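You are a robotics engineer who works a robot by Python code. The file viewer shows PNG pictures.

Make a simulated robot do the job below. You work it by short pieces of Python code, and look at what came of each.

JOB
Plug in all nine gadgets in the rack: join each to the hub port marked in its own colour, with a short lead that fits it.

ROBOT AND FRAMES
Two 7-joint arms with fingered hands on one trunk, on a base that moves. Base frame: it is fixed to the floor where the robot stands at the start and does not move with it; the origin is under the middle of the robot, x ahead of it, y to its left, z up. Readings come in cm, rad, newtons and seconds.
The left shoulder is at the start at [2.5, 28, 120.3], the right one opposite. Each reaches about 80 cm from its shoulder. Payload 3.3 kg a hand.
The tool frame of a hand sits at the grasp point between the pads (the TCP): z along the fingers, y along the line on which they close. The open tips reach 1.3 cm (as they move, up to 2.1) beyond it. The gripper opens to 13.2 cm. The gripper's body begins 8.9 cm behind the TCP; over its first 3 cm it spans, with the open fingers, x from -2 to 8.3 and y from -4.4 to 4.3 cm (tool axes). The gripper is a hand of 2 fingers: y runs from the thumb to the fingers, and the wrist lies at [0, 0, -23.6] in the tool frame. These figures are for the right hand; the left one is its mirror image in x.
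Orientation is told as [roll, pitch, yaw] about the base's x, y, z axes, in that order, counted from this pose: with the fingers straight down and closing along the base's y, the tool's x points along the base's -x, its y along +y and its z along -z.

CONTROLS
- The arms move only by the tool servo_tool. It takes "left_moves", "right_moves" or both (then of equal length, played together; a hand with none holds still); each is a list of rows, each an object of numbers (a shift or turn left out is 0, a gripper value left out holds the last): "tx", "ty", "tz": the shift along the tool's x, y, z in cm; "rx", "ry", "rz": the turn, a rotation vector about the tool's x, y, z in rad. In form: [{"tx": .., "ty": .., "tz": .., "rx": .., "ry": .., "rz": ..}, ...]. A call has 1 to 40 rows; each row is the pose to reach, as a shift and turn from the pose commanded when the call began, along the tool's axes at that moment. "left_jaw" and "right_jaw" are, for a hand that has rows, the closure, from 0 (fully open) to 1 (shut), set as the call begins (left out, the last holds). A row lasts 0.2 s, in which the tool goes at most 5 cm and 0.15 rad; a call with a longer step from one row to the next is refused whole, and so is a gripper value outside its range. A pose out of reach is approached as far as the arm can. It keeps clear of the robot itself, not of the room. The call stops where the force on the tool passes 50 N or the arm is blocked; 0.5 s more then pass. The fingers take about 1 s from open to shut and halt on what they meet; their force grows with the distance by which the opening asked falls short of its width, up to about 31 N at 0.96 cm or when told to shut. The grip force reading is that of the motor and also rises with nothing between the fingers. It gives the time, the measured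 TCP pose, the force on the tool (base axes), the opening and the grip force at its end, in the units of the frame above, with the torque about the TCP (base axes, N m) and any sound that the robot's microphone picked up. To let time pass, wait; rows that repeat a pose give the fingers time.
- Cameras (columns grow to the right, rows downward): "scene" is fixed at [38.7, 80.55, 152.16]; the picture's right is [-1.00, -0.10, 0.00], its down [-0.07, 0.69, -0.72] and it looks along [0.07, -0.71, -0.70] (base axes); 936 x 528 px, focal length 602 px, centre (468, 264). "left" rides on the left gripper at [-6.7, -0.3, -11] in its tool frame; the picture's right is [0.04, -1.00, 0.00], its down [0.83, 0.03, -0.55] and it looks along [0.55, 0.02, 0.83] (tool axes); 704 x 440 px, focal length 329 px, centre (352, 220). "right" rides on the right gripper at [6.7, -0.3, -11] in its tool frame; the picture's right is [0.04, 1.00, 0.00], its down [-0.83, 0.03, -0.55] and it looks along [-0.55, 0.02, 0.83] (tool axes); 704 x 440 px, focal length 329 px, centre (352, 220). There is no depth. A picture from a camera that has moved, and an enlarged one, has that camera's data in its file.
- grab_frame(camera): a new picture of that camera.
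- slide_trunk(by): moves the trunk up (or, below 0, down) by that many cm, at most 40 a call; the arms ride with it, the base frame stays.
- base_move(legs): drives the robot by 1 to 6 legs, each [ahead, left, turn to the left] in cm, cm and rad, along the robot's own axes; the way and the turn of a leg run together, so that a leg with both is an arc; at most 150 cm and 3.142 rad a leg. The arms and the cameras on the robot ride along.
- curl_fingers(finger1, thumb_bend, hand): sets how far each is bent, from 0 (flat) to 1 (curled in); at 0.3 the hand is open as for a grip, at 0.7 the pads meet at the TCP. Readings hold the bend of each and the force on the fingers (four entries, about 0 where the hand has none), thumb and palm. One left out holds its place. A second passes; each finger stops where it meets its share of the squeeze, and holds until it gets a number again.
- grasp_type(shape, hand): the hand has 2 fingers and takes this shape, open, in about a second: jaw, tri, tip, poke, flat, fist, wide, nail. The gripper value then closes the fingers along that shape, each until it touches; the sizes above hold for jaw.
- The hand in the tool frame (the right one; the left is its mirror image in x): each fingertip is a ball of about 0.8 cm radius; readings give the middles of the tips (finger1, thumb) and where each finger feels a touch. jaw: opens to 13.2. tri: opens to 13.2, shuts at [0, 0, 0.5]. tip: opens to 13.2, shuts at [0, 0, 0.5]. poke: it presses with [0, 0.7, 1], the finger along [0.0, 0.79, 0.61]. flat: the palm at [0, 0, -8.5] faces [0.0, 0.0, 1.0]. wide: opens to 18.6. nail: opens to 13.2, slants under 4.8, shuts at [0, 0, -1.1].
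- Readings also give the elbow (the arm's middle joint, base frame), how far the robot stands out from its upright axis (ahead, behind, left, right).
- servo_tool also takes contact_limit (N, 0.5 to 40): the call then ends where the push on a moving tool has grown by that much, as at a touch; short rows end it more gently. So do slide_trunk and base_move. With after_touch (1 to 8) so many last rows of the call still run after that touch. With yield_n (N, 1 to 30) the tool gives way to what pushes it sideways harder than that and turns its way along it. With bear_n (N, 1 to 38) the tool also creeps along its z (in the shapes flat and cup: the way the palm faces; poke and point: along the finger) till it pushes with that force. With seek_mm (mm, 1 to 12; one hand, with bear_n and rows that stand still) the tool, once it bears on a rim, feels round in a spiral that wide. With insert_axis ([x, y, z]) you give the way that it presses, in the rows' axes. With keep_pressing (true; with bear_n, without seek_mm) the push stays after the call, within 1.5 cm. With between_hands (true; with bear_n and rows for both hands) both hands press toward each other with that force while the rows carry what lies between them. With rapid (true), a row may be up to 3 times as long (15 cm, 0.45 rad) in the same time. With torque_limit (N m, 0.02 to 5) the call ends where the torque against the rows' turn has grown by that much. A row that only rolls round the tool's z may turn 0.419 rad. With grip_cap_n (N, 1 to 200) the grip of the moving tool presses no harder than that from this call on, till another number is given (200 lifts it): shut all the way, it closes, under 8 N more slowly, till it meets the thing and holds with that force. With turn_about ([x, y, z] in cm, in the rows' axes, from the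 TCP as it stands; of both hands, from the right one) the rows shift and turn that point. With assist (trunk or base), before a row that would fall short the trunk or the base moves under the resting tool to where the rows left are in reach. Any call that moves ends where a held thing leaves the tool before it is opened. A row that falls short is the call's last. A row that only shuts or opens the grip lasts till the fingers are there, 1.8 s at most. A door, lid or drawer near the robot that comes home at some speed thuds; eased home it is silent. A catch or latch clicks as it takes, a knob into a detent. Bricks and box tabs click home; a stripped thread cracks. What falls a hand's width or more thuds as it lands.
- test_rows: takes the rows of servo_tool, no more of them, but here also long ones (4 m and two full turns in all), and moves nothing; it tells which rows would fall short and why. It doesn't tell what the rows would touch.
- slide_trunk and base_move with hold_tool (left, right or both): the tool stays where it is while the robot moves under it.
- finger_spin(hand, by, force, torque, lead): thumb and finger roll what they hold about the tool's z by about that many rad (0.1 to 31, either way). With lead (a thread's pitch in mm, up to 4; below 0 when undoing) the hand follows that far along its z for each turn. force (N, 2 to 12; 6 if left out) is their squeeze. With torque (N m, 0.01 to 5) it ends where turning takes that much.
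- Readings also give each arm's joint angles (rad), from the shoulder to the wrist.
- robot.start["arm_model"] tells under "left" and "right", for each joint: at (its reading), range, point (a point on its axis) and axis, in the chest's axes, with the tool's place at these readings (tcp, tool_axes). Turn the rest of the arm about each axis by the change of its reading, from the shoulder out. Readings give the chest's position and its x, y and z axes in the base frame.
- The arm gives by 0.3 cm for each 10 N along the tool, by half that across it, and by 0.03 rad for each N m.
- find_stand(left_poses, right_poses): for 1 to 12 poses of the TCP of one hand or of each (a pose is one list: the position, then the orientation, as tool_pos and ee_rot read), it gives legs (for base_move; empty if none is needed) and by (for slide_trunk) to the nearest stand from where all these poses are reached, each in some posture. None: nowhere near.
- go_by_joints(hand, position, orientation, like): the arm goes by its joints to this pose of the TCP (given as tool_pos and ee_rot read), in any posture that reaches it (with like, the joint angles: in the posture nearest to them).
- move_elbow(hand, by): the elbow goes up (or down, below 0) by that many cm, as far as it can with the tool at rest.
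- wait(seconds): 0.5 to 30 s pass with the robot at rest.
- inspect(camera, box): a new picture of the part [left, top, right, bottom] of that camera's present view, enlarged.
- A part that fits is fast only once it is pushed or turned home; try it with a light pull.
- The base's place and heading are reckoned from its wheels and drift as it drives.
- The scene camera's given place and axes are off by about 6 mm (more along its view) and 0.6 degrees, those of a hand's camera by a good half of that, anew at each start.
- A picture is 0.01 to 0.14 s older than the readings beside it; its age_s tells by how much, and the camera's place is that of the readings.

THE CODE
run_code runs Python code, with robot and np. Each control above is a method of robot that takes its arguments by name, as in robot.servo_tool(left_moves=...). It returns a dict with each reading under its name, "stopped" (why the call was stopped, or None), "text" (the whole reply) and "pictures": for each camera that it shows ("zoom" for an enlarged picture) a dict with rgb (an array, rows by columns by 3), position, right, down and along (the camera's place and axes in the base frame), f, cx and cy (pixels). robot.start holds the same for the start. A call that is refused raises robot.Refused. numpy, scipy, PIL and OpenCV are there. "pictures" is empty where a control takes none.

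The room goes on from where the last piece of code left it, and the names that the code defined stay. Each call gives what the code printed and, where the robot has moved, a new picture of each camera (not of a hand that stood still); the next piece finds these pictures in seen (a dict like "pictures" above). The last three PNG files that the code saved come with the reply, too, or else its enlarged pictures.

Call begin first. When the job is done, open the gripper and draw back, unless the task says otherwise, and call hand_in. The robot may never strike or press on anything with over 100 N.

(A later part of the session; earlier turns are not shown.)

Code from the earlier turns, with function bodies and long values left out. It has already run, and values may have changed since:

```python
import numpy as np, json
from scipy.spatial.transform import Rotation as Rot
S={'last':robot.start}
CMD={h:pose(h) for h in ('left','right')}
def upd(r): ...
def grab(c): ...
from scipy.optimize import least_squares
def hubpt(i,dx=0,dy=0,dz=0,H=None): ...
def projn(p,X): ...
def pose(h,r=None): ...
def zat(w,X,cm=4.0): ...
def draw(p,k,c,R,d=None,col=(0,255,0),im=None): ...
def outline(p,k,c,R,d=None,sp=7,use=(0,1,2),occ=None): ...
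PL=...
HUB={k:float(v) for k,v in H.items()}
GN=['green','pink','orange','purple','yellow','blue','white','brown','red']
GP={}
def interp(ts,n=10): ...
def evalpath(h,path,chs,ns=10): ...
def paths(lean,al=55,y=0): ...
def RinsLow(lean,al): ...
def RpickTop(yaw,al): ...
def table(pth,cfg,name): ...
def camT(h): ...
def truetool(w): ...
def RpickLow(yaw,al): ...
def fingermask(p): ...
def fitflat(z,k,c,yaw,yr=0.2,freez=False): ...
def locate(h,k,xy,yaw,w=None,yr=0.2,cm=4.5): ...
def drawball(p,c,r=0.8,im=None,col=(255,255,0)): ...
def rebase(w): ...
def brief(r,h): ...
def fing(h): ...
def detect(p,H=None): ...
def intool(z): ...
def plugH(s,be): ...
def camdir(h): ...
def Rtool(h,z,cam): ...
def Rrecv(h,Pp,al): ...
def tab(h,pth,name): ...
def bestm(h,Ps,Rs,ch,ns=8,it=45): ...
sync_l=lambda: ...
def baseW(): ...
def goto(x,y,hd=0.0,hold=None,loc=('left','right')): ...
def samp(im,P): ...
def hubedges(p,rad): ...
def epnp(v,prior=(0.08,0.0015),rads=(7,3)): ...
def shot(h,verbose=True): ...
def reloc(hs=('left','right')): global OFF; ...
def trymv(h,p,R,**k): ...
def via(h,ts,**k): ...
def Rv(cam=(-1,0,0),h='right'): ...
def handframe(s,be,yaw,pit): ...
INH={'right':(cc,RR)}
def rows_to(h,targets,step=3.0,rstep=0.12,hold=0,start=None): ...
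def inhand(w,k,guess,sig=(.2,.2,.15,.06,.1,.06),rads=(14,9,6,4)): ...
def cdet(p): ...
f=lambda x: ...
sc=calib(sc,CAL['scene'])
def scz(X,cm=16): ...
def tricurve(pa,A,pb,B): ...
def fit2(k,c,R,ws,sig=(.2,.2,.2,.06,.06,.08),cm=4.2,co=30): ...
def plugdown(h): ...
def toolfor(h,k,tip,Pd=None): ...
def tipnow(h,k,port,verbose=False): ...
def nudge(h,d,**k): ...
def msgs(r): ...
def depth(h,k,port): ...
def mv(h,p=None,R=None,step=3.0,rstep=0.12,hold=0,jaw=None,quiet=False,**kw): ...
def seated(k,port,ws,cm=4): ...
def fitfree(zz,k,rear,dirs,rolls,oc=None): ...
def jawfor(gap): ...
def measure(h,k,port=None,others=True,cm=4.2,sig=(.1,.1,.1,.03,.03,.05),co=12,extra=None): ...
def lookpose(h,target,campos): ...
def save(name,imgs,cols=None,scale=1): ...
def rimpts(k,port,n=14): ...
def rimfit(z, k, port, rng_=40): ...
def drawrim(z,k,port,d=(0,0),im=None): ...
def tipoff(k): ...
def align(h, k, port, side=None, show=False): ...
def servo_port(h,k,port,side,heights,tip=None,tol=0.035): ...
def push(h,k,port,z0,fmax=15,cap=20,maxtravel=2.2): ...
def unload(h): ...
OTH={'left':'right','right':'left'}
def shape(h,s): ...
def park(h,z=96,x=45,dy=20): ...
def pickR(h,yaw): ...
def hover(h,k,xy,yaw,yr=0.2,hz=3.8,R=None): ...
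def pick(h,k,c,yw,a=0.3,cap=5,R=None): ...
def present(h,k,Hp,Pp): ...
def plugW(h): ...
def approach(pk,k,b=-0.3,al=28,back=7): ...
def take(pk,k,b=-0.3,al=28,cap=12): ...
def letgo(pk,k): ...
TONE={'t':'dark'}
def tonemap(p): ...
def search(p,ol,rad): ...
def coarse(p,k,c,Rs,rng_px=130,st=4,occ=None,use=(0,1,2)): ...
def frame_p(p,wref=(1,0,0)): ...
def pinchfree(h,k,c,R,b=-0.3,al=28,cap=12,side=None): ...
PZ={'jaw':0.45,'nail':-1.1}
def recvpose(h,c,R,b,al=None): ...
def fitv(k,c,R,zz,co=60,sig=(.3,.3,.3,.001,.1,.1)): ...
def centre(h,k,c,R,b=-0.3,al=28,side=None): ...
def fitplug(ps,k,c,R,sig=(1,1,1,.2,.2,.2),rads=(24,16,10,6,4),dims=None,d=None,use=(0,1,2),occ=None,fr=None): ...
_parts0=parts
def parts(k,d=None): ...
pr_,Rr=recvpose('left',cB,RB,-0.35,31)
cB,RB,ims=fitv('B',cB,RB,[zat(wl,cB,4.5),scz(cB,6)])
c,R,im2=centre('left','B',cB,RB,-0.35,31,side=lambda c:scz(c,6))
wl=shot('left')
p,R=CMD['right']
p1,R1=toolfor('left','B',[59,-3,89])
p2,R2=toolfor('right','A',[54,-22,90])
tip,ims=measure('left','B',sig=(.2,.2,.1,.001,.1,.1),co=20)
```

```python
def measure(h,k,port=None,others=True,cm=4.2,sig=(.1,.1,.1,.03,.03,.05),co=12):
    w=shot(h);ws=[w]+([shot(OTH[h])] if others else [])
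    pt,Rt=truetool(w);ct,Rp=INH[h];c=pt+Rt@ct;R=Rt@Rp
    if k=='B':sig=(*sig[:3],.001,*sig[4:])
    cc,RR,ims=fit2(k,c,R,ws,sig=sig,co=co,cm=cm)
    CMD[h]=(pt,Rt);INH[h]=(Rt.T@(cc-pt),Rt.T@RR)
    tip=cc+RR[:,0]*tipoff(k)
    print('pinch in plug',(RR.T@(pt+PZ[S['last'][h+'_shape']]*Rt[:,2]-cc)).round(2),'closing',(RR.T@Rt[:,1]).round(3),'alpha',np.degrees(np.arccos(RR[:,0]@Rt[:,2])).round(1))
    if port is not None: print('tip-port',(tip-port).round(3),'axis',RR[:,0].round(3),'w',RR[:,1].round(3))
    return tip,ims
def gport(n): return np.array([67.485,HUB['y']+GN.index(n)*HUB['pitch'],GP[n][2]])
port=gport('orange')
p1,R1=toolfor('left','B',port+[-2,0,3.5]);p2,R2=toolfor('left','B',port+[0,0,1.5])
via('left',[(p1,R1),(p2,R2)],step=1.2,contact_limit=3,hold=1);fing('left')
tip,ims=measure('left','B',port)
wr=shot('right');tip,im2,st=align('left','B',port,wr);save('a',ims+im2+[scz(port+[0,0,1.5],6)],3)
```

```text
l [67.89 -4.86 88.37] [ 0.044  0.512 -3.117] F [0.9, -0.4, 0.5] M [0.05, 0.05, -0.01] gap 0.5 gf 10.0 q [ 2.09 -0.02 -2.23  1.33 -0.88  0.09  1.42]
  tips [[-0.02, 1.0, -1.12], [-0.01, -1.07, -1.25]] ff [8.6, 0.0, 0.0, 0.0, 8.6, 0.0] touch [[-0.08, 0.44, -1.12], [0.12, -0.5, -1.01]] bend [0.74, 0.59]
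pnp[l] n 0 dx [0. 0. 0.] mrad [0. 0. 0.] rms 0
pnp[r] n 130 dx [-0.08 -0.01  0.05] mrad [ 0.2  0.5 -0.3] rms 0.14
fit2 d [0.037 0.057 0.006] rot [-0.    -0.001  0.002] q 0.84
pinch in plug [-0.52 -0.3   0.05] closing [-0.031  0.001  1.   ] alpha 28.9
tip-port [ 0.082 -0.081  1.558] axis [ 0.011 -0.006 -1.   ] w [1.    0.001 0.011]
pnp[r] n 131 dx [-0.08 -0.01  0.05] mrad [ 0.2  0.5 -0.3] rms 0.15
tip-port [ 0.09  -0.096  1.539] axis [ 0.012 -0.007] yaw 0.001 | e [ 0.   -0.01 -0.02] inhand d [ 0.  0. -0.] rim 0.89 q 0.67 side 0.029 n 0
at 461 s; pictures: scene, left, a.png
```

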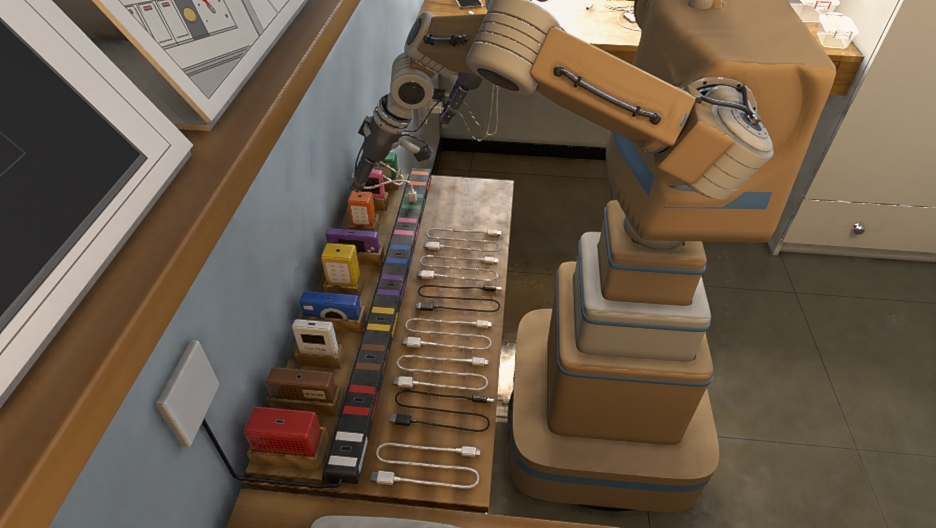

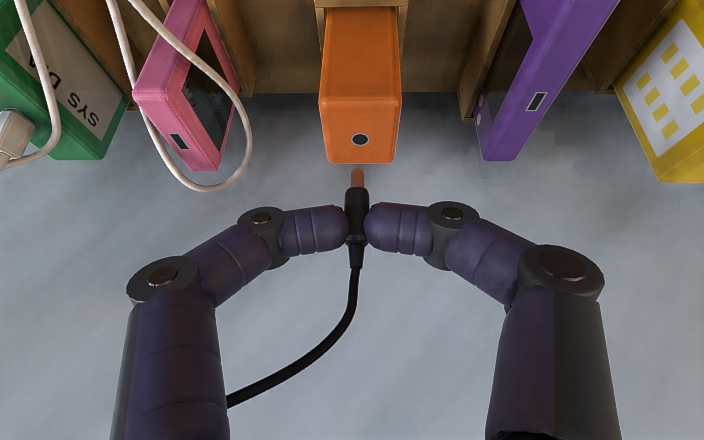

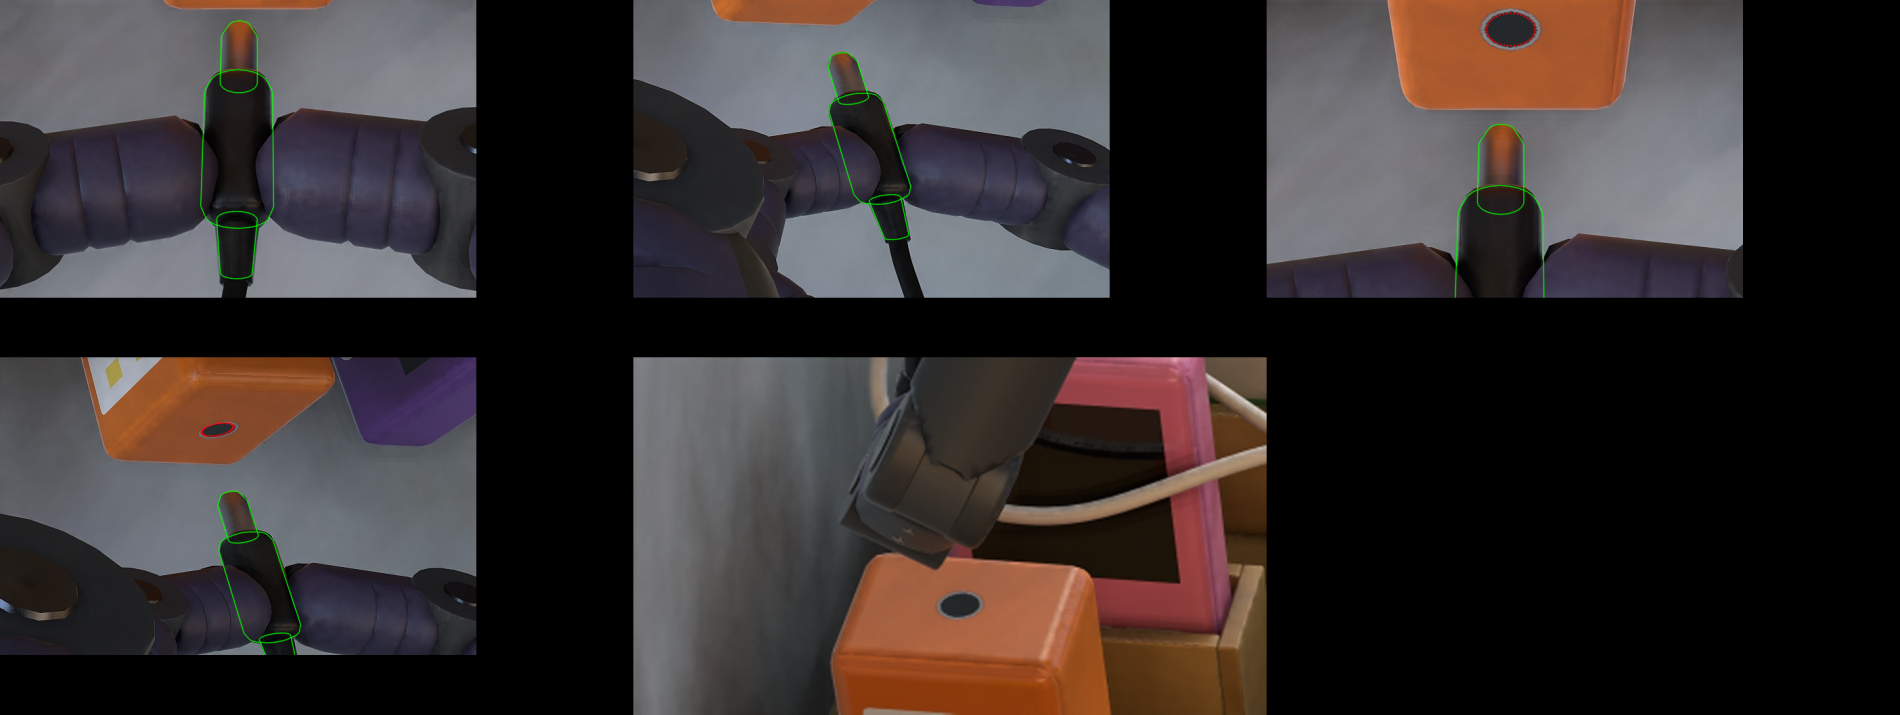

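```python
def push(h,k,port,z0,fmax=16,cap=22,maxtravel=2.8):
    z=z0;snap=False;log=[];capped=False;zs=pose(h)[0][2];tr=0;F=[0,0,0]
    while tr<maxtravel:
        kw={}
        if not capped and z<-0.15: kw={'grip_cap_n':cap,'jaw':1.0};capped=True
        d=0.2 if z>-0.15 else 0.25
        r=nudge(h,[0,0,-d],hold=1,**kw);tr+=d;F=r[h+'_wrist_force'];z=z0+pose(h)[0][2]-zs
        log.append(f'{z:.2f}:{F[2]:.1f}')
        was=snap
        if 'snap' in r['text']:snap=True
        if r['stopped'] or F[2]>fmax or (was and F[2]>9) or (F[2]>6.5 and z>-0.1) or np.hypot(F[0],F[1])>6:break
    print('push',log,'F',F,'snap',snap);return snap
tip,ims,ok=servo_port('left','B',port,wr,(0.6,0.2),tip)
if ok and np.abs((tip-port)[:2]).max()<0.06:
    snap=push('left','B',port,tip[2]-port[2]);fing('left')
    wl=shot('left');ims+=[zat(wl,port+[0,0,1],3.6),zat(wr,port+[0,0,1],4)]
save('a',ims,2,0.8)
```

```text
tip-port [-0.005  0.037  0.594] axis [ 0.009 -0.013] yaw 0.001 | e [-0.06  0.12  0.07] inhand d [-0.    0.   -0.02] rim 0.88 q 0.82 side 0.026 n 0
tip-port [0.084 0.024 0.148] axis [ 0.008 -0.015] yaw 0.002 | e [-0.04 -0.02  0.07] inhand d [-0.    0.   -0.02] rim 0.7 q 0.8 side 0.024 n 0
tip-port [-0.102 -0.031  0.238] axis [ 0.01  -0.012] yaw 0.002 | e [-0.01 -0.05 -0.  ] inhand d [-0.    0.   -0.01] rim 0.67 q 0.82 side 0.025 n 0
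tip-port [ 0.027 -0.049  0.208] axis [ 0.009 -0.014] yaw 0.003 | e [-0.05  0.03  0.04] inhand d [-0.    0.   -0.02] rim 0.71 q 0.82 side 0.024 n 0
  >> ['heard: snap']
push ['-0.05:-1.4', '-0.11:2.6', '-0.27:3.8', '-0.44:6.2', '-0.67:9.0', '-0.72:10.8', '-1.01:8.4', '-1.20:11.9'] F [0.7, -0.8, 11.9] snap True
  tips [[0.08, 1.05, -1.14], [0.0, -1.03, -1.25]] ff [21.5, 0.1, 0.0, 0.0, 20.7, 0.1] touch [[-0.13, 0.54, -0.82], [0.04, -0.45, -0.75]] bend [0.74, 0.88]
pnp[l] n 0 dx [0. 0. 0.] mrad [0. 0. 0.] rms 0
at 469 s; pictures: scene, left, a.png
```

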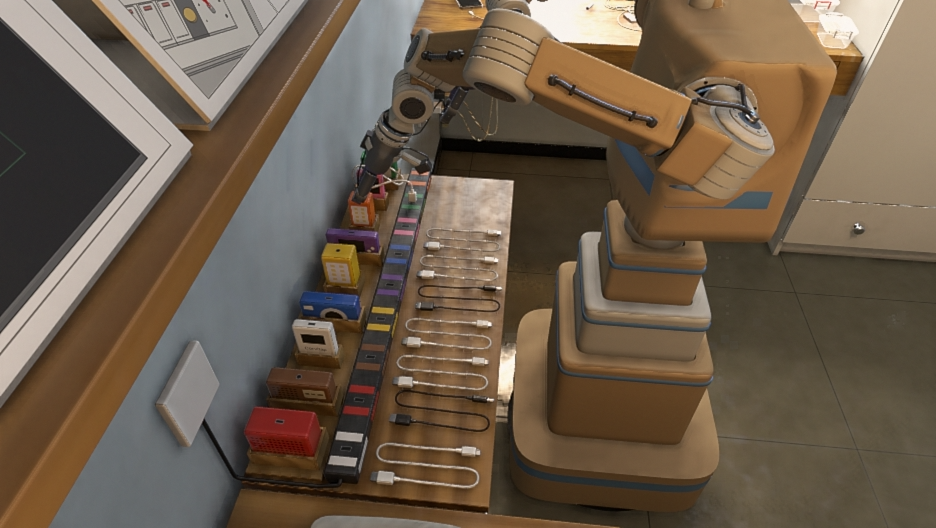

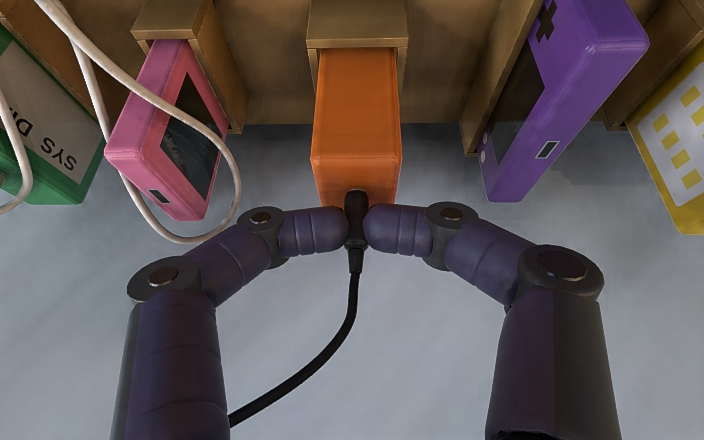

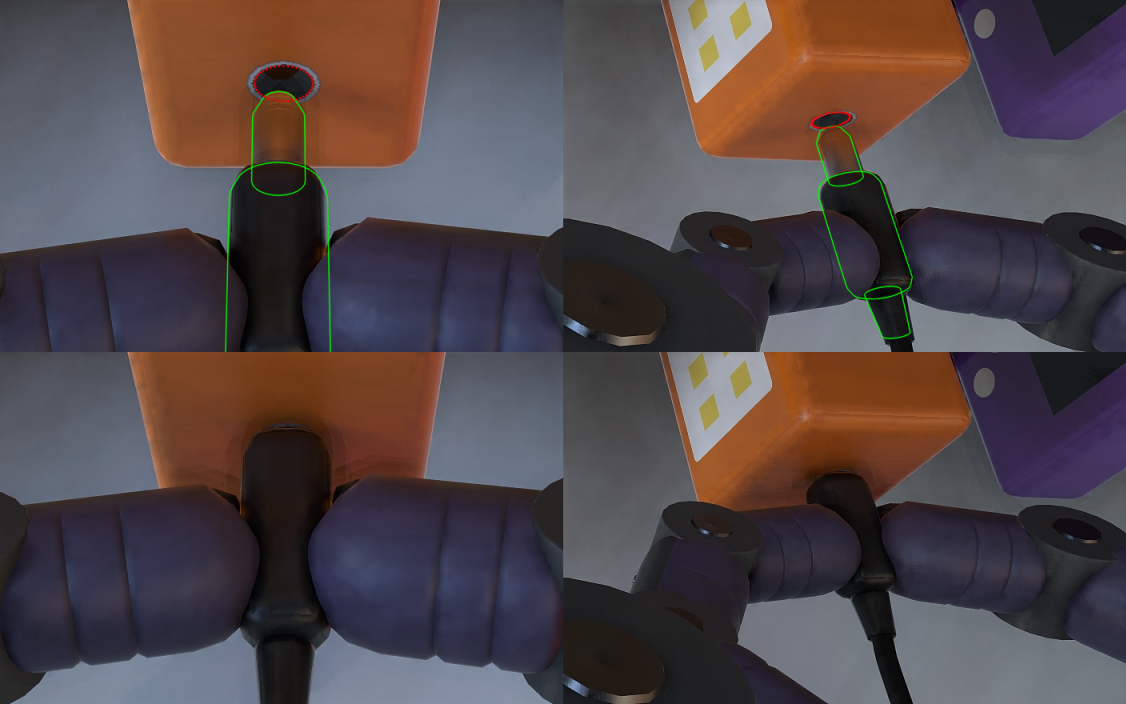

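```python
def release(h,gap=3.2,back=(2.5,6)):
    unload(h);mv(h,jaw=jawfor(gap),hold=4,grip_cap_n=200,quiet=True)
    p,R=CMD[h];d=-R[:,2]*[1,1,0];d/=np.linalg.norm(d)
    r=mv(h,p-back[0]*R[:,2]+0.7*d,step=0.6,contact_limit=2.5,quiet=True)
    if r['stopped']:return False
    r=mv(h,p-sum(back)*R[:,2]+3*d,step=1.0,contact_limit=2.5);return not r['stopped']
ok=release('left');a1=grab('left')
if ok:
    wl=shot('left');ims=seated('B',port,[wr,wl,sc])
    port=hubpt(0)
    pv,Rv_=lookpose('left',port+[0,0,1],np.array([46,2,96.]));via('left',[([52,0,97],CMD['left'][1]),(pv,Rv_)],jaw=0.1,contact_limit=5)
    p2,R2=toolfor('right','A',port+[0,0,1.5]);via('right',[(p2+[-1.5,0,3],R2),(p2,R2)],step=1.2,contact_limit=3,hold=1);fing('right')
    tip,im2=measure('right','A',port);save('a',ims+im2+[a1],3)
```

```text
unloaded [0.6, 0.4, 2.1]
l [60.55 -4.28 93.05] [ 0.035  0.505 -3.121] F [-0.2, 0.2, -0.3] M [0.0, 0.01, 0.03] gap 3.31 gf 0.1 q [ 2.25  0.1  -2.07  1.71 -1.05  0.05  1.61]
pnp[l] n 0 dx [0. 0. 0.] mrad [0. 0. 0.] rms 0
seated gap 0.091 xy [-0.02  0.02] axis [ 0.01  0.01 -1.  ] q 0.72
l [51.46 -7.17 88.79] [0.005 0.43  2.126] F [0.0, 0.1, 1.0] M [-0.02, -0.02, 0.02] gap 11.82 gf 0.1 q [ 2.14  0.37 -2.02  1.99 -0.79  0.1   0.64]
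r [ 59.28 -20.38  82.82] [-0.013 -0.481 -0.008] F [-0.1, 0.3, 0.2] M [-0.03, 0.02, 0.0] gap 0.61 gf 11.8 q [ 2.04 -0.13 -2.16  1.6  -1.   -0.08  1.73]
  tips [[0.04, 0.86, 0.4], [0.04, -1.0, 0.43]] ff [9.3, 0.0, 0.0, 0.0, 9.3, 0.0] touch [[0.09, 0.42, 0.36], [0.03, -0.49, 0.45]] bend [0.7, 0.68]
pnp[r] n 83 dx [0.02 0.06 0.02] mrad [ 0.3  1.6 -0.5] rms 0.18
pnp[l] n 83 dx [ 0.01 -0.05 -0.06] mrad [-0.5 -0.2 -0.4] rms 0.21
fit2 d [ 0.046 -0.004 -0.023] rot [-0.009  0.018  0.027] q 0.77
pinch in plug [-0.3   0.01 -0.02] closing [-0.008 -0.014  1.   ] alpha 29.2
tip-port [-0.094 -0.27   1.394] axis [-0.028 -0.018 -0.999] w [-1.    -0.001  0.028]
at 492 s; pictures: scene, right, left, a.png
```

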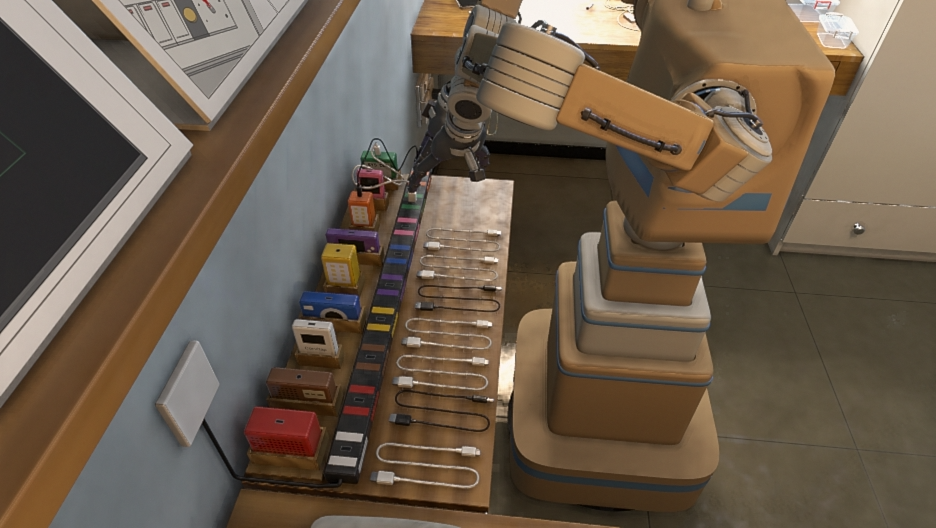

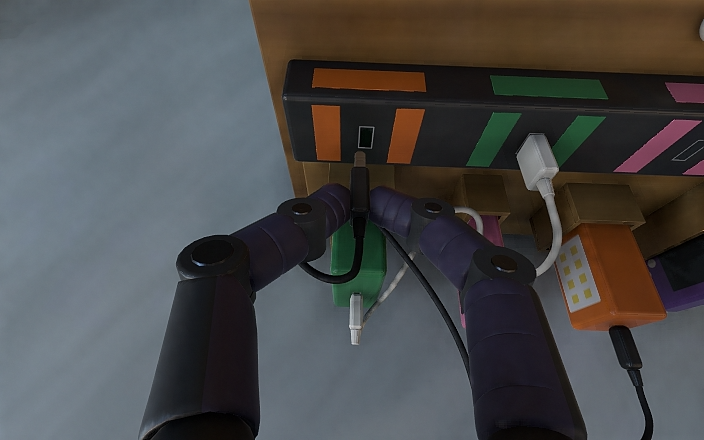

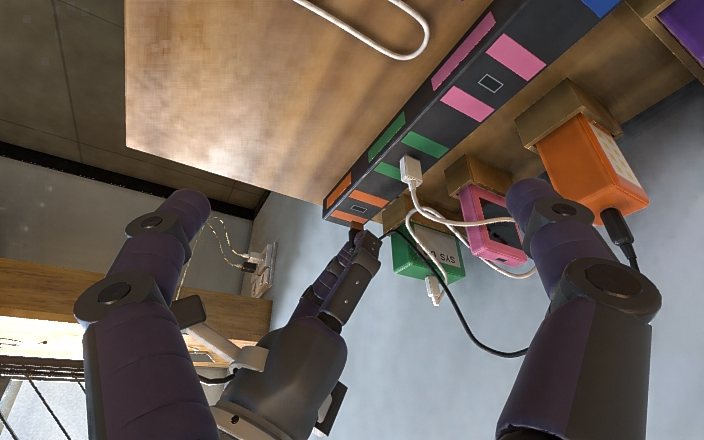

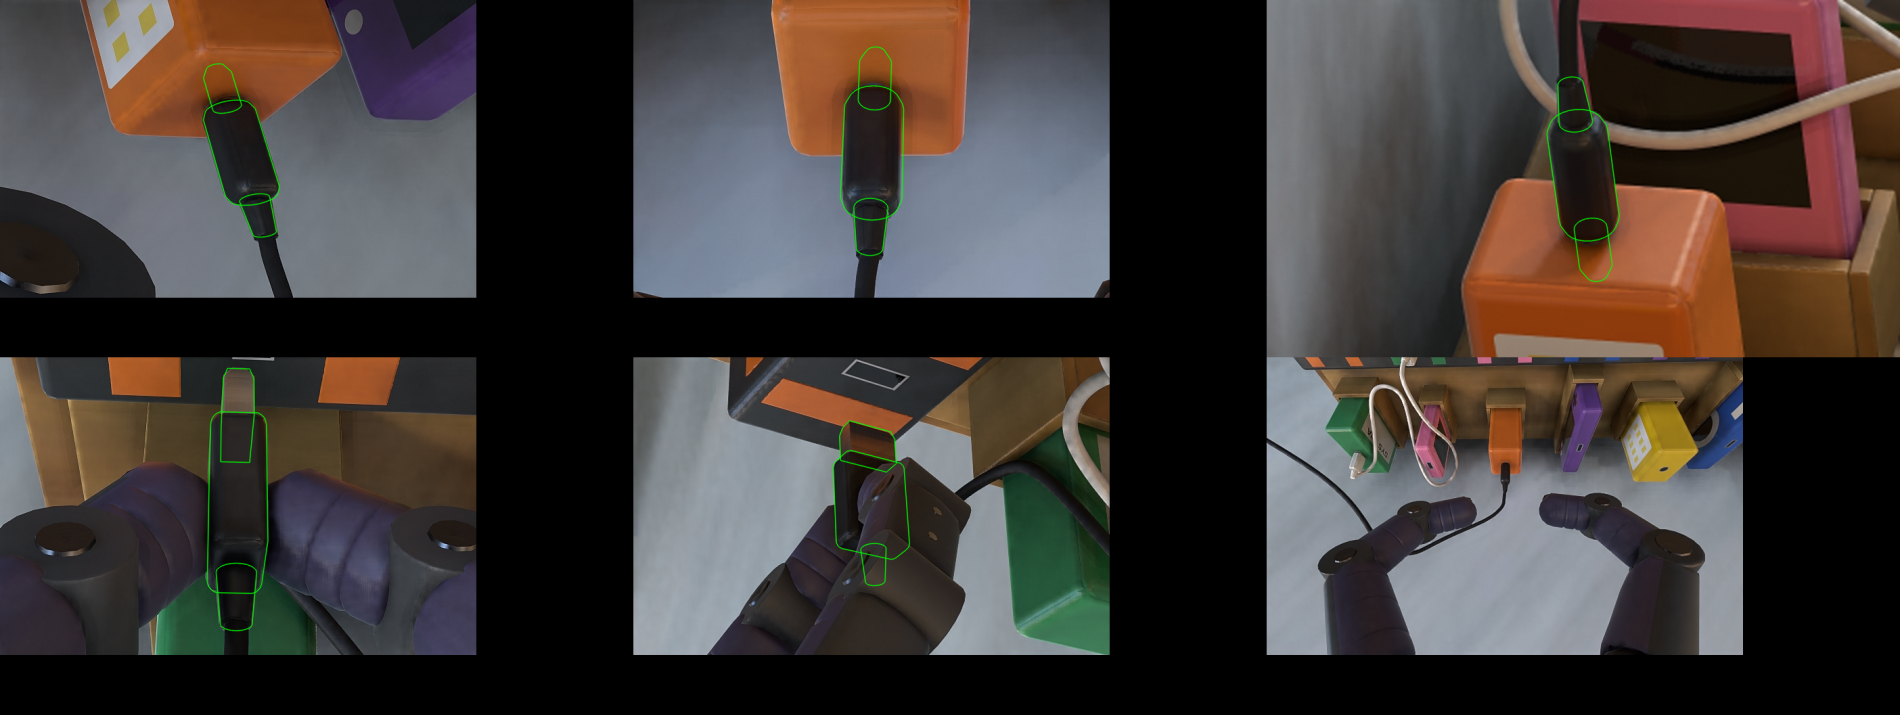

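```python
import inspect as _i
print(pose('right'),pose('left'),baseW())
print(TONE,INH)
```

```text
(array([ 59.282, -20.379,  82.82 ]), array([[-0.887,  0.014,  0.463],
       [ 0.007,  1.   , -0.017],
       [-0.463, -0.012, -0.886]])) (array([51.433, -7.173, 88.79 ]), array([[ 0.479, -0.851,  0.216],
       [-0.772, -0.526, -0.357],
       [ 0.417,  0.005, -0.909]])) [ 10.019 -14.522   0.   ]
{'t': 'dark'} {'right': (array([0.143, 0.022, 0.718]), array([[ 0.488,  0.873,  0.016],
       [-0.008, -0.014,  1.   ],
       [ 0.873, -0.488,  0.   ]])), 'left': (array([ 0.012, -0.071, -0.505]), array([[-0.482,  0.876, -0.016],
       [-0.031,  0.001,  1.   ],
       [ 0.876,  0.482,  0.027]]))}
at 492 s; pictures: none, as the robot has not moved
```

```python
port=hubpt(0)
p,R=toolfor('right','A',port+[0,0,1.0]); mv('right',p,R,step=0.5,contact_limit=3)
wl=shot('left'); tip,ims,ok=servo_port('right','A',port,wl,(0.6,0.2)); print(ok)
save('a.png',ims)
```

```text
r [ 59.31 -20.07  82.4 ] [ 0.015 -0.508 -0.021] F [0.2, -0.2, 0.1] M [0.0, 0.02, 0.02] gap 0.67 gf 12.9 q [ 2.03 -0.12 -2.17  1.63 -0.99 -0.14  1.76]
pnp[l] n 74 dx [ 0.01 -0.05 -0.05] mrad [-0.4 -0.1 -0.6] rms 0.18
tip-port [-0.062  0.061  1.008] axis [-0.007 -0.008] yaw 0.007 | e [-0.01 -0.01 -0.01] inhand d [0.   0.   0.03] rim 0.9 q 0.89 side 0.022 n 93
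tip-port [ 0.115 -0.029  0.662] axis [-0.007 -0.009] yaw 0.009 | e [-0.01 -0.   -0.  ] inhand d [-0.01  0.    0.04] rim 0.76 q 0.8 side 0.019 n 79
tip-port [-0.025 -0.028  0.144] axis [-0.004 -0.01 ] yaw 0.009 | e [-0.01 -0.01  0.01] inhand d [-0.01 -0.    0.04] rim 0.56 q 0.82 side 0.02 n 70
True
at 495 s; pictures: scene, right, a.png.png
```

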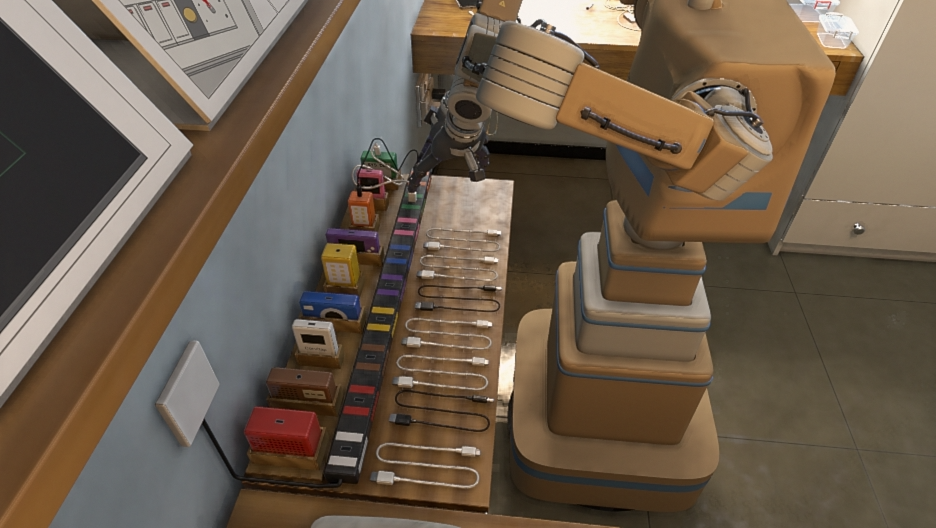

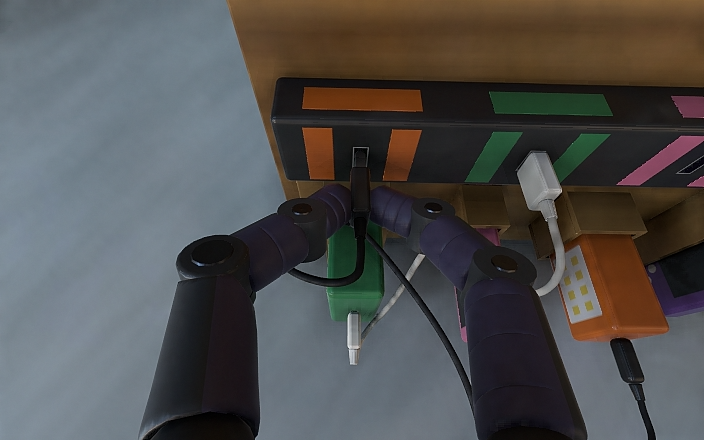

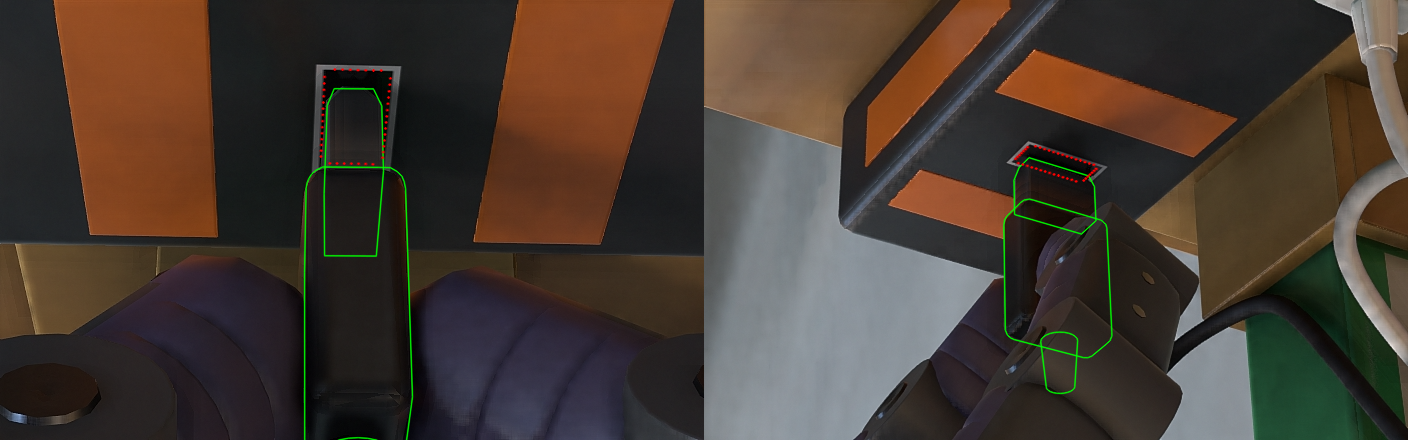

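```python
sn=push('right','A',port,tip[2]-port[2])
w1=shot('right');w2=shot('left')
save('a.png',seated('A',port,[w1,w2]))
```

```text
>> ['heard: snap']
push ['0.14:1.0', '-0.13:2.3', '-0.12:4.4', '-0.31:6.9', '-0.50:8.7', '-0.62:13.5', '-0.95:10.5', '-1.07:14.2'] F [1.6, -0.7, 14.2] snap True
pnp[r] n 53 dx [-0.06 -0.01  0.07] mrad [ 0.4 -0.2  0.5] rms 0.14
pnp[l] n 65 dx [ 0.02 -0.04 -0.05] mrad [-0.1 -0.1 -0.4] rms 0.14
seated gap -0.039 xy [-0.    0.05] axis [ 0.   -0.02 -1.  ] q 0.61
at 500 s; pictures: scene, right, a.png.png
```

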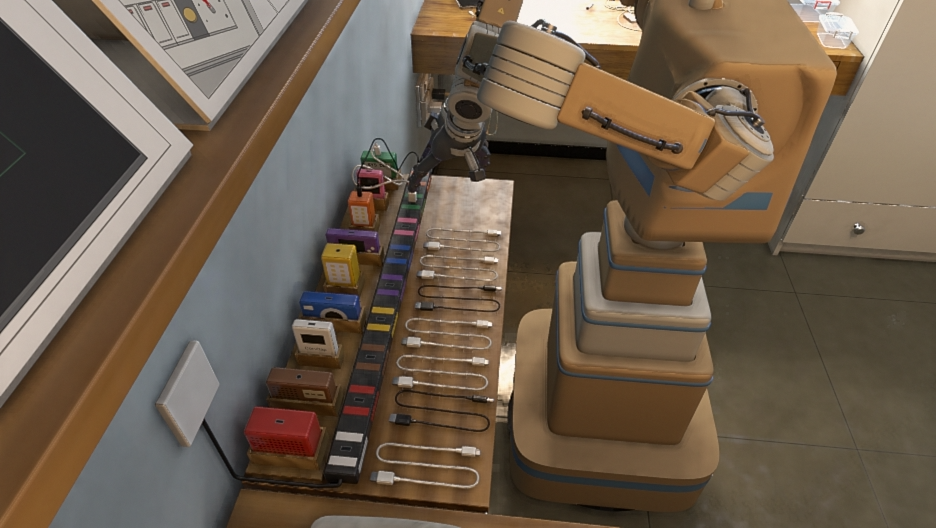

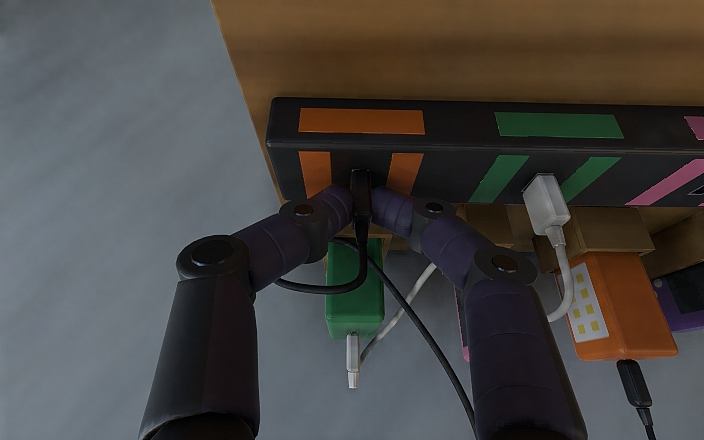

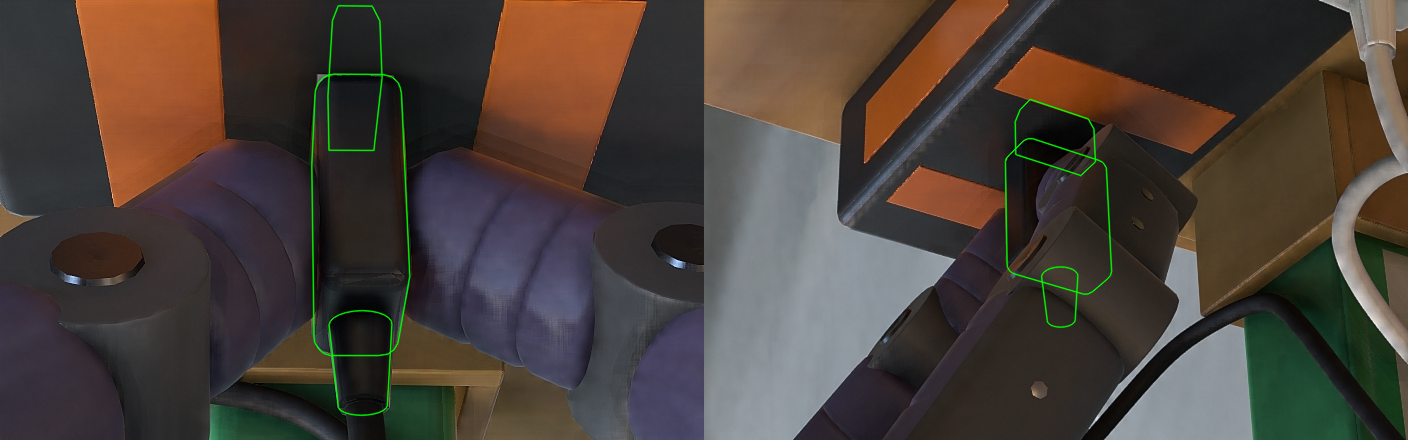

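```python
print(release('right'))
w1=shot('right');w2=shot('left')
save('a.png',seated('A',port,[w1,w2]))
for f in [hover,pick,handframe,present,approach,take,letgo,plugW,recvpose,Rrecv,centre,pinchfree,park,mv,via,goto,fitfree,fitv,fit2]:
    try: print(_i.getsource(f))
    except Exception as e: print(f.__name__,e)
```

```text
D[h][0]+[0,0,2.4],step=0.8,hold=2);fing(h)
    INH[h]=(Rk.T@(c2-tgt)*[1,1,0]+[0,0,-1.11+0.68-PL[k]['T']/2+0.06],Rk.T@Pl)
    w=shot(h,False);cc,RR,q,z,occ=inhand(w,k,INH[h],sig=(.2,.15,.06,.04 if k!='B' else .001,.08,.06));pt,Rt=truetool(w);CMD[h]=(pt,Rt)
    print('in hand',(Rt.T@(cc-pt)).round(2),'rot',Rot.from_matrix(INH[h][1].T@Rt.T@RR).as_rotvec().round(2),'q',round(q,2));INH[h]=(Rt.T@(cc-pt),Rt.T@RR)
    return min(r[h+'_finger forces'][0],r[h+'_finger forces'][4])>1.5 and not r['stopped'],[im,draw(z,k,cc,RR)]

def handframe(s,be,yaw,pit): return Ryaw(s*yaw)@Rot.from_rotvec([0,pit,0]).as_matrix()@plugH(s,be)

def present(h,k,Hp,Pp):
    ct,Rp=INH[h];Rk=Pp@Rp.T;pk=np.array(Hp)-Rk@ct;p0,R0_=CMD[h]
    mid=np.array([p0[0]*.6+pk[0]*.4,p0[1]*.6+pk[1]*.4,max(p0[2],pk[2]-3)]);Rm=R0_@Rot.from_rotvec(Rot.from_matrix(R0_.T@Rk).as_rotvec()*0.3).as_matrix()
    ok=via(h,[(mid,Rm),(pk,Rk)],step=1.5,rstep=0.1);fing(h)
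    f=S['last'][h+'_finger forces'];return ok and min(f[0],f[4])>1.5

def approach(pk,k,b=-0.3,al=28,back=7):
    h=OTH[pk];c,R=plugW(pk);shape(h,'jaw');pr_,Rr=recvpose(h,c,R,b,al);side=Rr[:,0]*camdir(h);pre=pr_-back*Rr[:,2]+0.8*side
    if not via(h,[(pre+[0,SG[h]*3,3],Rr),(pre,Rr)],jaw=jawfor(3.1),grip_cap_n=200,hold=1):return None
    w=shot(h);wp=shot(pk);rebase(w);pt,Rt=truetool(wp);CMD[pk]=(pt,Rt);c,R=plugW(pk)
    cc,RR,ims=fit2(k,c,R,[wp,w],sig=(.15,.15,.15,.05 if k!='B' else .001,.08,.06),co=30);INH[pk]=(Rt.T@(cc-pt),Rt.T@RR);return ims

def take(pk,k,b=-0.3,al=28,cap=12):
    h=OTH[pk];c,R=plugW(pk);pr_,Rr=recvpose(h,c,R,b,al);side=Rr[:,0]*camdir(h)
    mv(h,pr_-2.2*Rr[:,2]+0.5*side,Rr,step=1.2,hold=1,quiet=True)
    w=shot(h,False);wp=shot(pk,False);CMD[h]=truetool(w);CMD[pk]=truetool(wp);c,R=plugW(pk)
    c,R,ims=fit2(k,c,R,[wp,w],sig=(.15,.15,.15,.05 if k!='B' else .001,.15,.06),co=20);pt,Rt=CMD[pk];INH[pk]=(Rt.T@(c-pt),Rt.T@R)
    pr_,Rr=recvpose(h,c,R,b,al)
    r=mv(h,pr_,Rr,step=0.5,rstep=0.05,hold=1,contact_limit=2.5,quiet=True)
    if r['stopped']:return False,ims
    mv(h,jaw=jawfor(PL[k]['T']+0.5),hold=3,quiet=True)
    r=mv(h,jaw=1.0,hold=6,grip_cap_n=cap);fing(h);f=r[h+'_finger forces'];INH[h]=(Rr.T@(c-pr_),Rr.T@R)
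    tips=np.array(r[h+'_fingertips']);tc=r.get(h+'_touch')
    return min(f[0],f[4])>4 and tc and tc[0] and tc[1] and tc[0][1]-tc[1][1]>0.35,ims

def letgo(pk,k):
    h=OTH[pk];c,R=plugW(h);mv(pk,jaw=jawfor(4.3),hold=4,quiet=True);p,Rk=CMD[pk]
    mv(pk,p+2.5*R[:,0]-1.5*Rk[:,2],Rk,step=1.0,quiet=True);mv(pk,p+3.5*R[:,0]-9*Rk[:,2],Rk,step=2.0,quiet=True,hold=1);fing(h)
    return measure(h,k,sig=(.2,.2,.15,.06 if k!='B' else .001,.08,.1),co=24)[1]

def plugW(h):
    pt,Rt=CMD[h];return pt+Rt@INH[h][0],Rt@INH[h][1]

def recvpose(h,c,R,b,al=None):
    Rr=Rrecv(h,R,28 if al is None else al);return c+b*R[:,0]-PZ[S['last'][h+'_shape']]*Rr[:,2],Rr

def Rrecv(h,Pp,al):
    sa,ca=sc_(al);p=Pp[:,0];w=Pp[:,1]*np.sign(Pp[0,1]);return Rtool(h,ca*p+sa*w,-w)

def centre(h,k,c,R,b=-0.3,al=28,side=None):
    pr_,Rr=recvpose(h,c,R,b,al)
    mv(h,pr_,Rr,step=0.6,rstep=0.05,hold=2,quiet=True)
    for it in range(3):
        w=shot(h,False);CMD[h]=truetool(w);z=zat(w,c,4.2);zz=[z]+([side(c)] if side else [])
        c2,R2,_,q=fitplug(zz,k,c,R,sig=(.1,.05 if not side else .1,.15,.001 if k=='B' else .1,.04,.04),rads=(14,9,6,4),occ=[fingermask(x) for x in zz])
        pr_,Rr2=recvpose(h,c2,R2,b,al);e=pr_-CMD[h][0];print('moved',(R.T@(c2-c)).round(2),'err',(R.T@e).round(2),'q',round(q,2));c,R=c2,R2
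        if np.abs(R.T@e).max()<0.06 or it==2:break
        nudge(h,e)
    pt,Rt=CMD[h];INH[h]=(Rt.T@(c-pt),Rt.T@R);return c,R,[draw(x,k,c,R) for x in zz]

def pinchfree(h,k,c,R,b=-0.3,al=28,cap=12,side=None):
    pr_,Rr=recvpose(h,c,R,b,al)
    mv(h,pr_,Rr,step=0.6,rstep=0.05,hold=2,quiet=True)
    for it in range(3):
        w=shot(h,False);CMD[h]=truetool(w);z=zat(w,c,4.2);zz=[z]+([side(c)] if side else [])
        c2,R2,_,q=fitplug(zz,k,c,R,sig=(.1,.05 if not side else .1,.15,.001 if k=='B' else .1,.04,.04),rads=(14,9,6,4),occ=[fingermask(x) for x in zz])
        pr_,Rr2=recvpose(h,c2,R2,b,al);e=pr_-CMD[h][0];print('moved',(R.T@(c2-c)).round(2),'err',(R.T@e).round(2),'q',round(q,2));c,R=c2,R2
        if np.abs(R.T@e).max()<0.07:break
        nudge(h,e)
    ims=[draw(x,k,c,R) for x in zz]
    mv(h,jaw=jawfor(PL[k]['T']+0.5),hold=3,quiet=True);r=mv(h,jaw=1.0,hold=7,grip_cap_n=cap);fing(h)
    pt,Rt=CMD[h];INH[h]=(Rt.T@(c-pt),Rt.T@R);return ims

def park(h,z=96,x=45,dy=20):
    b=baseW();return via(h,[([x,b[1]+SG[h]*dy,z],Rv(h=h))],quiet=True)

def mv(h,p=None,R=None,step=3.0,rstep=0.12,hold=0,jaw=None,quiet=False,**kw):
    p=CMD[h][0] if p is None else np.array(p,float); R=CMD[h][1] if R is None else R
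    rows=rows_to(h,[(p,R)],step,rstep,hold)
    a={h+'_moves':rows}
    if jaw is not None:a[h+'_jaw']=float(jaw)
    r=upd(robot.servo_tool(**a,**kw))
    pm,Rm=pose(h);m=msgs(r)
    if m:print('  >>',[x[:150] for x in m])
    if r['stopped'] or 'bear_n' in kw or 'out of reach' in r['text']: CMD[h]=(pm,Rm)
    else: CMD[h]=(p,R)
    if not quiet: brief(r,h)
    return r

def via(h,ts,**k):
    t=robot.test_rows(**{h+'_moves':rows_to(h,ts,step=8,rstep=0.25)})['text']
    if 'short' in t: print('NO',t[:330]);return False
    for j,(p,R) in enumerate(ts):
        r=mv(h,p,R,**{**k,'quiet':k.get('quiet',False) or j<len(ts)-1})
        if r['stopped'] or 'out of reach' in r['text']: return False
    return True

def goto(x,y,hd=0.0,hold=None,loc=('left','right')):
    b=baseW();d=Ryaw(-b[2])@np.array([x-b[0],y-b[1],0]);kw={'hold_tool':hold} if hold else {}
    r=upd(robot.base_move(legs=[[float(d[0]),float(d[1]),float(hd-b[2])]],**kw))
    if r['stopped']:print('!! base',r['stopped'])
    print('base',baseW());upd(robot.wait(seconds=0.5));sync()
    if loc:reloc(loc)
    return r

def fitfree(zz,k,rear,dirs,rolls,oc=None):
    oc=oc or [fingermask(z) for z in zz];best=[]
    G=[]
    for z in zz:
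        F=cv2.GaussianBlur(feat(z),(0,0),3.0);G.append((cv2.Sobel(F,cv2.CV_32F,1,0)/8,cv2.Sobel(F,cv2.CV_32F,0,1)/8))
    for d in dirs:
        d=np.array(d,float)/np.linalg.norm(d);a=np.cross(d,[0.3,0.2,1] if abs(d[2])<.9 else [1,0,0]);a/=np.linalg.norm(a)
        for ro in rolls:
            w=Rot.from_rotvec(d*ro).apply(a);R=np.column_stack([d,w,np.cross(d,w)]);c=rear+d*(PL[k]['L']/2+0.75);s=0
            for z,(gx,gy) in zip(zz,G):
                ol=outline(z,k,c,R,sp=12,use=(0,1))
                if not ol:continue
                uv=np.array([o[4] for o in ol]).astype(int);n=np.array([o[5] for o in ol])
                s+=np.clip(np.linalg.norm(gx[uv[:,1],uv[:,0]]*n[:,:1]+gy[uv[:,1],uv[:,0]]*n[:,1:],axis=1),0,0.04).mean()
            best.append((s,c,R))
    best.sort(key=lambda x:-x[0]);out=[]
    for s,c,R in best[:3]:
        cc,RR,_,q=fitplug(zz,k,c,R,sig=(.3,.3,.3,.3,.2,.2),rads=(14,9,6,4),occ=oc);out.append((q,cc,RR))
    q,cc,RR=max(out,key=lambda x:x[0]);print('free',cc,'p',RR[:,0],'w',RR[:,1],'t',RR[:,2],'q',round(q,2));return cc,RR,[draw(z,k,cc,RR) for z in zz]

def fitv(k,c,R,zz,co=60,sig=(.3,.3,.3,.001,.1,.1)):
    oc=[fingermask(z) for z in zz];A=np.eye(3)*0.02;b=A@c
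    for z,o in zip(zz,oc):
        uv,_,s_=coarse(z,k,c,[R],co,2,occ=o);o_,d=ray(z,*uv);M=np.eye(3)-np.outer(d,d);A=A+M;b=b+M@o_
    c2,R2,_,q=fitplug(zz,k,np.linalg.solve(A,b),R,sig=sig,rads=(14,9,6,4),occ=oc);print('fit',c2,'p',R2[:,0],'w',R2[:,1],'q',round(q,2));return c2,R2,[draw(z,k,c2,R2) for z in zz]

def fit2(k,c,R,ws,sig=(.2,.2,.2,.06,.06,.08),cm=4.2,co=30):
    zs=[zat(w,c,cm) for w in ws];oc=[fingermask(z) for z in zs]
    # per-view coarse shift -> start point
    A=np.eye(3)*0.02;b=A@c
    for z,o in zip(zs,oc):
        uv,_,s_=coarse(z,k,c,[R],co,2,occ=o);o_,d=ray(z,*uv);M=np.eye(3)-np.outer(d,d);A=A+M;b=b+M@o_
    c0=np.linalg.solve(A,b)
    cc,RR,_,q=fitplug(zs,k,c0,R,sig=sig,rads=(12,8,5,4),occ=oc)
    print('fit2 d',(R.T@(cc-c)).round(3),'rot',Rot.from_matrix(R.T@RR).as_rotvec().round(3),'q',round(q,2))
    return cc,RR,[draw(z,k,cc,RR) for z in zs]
at 508 s; pictures: scene, right, a.png.png
```

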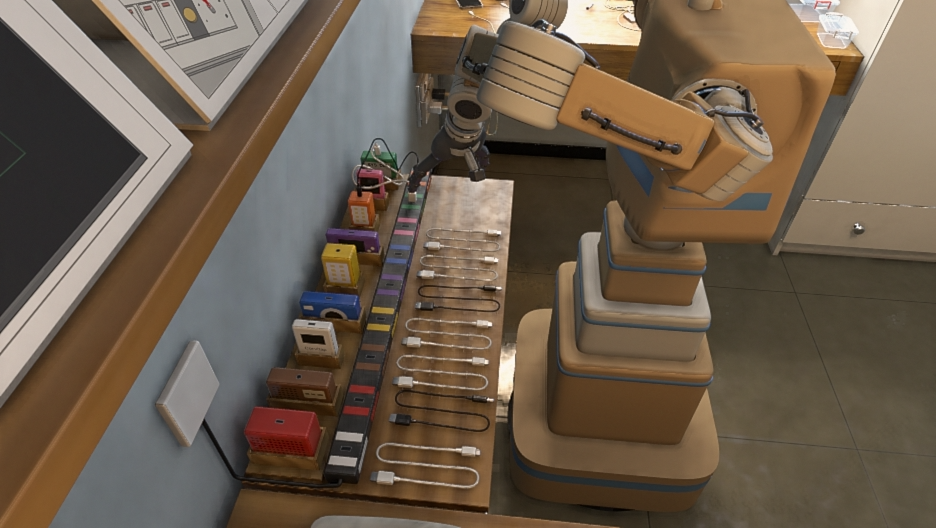

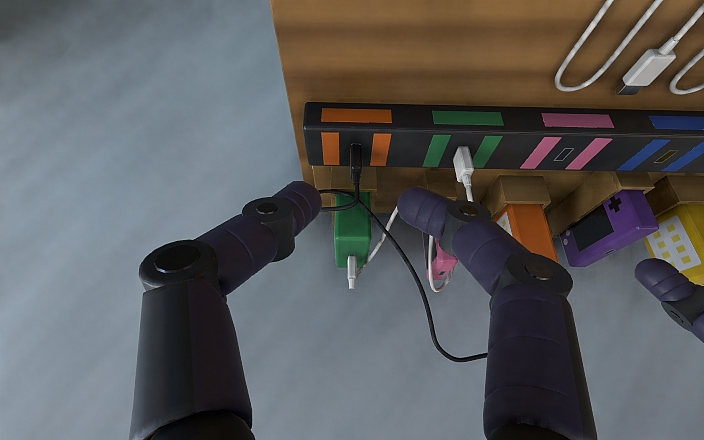

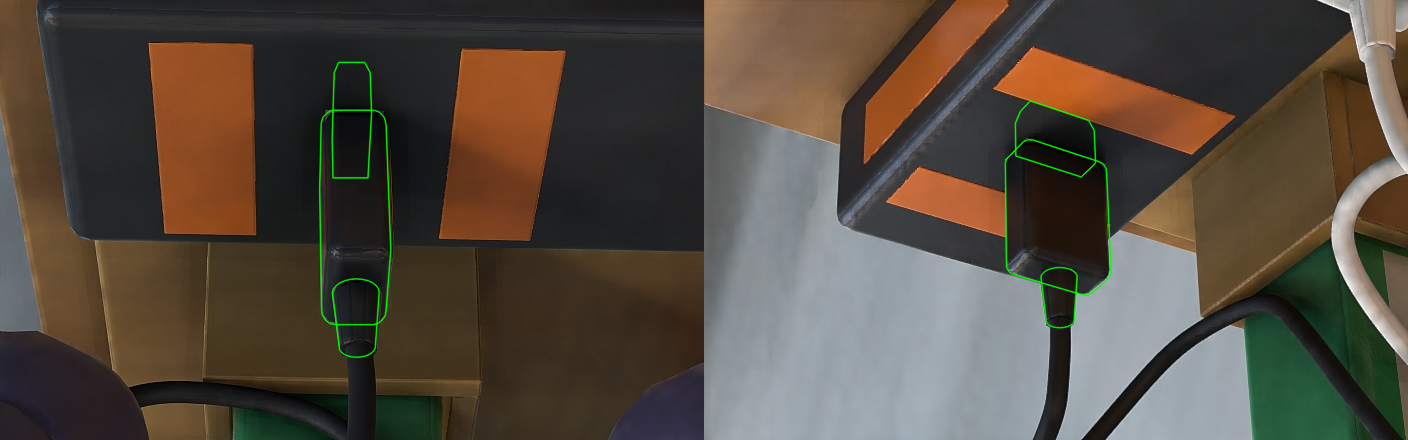

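```python
print(PL,PZ)
save('a.png',[scz(np.array([62,-12,84.]),16)['rgb'],scz(np.array([48,-2,77.]),14)['rgb']])
```

```text
{'A': {'L': 2.2, 'W': 1.55, 'T': 0.78, 'l': 0.86, 'w': 1.21, 't': 0.44}, 'C': {'L': 2.0, 'W': 1.24, 'T': 0.65, 'l': 0.66, 'w': 0.84, 't': 0.26}, 'B': {'L': 2.2, 'W': 1.0, 'T': 1.0, 'l': 1.0, 'w': 0.55, 't': 0.55}} {'jaw': 0.45, 'nail': -1.1}
at 508 s; pictures: a.png.png
```

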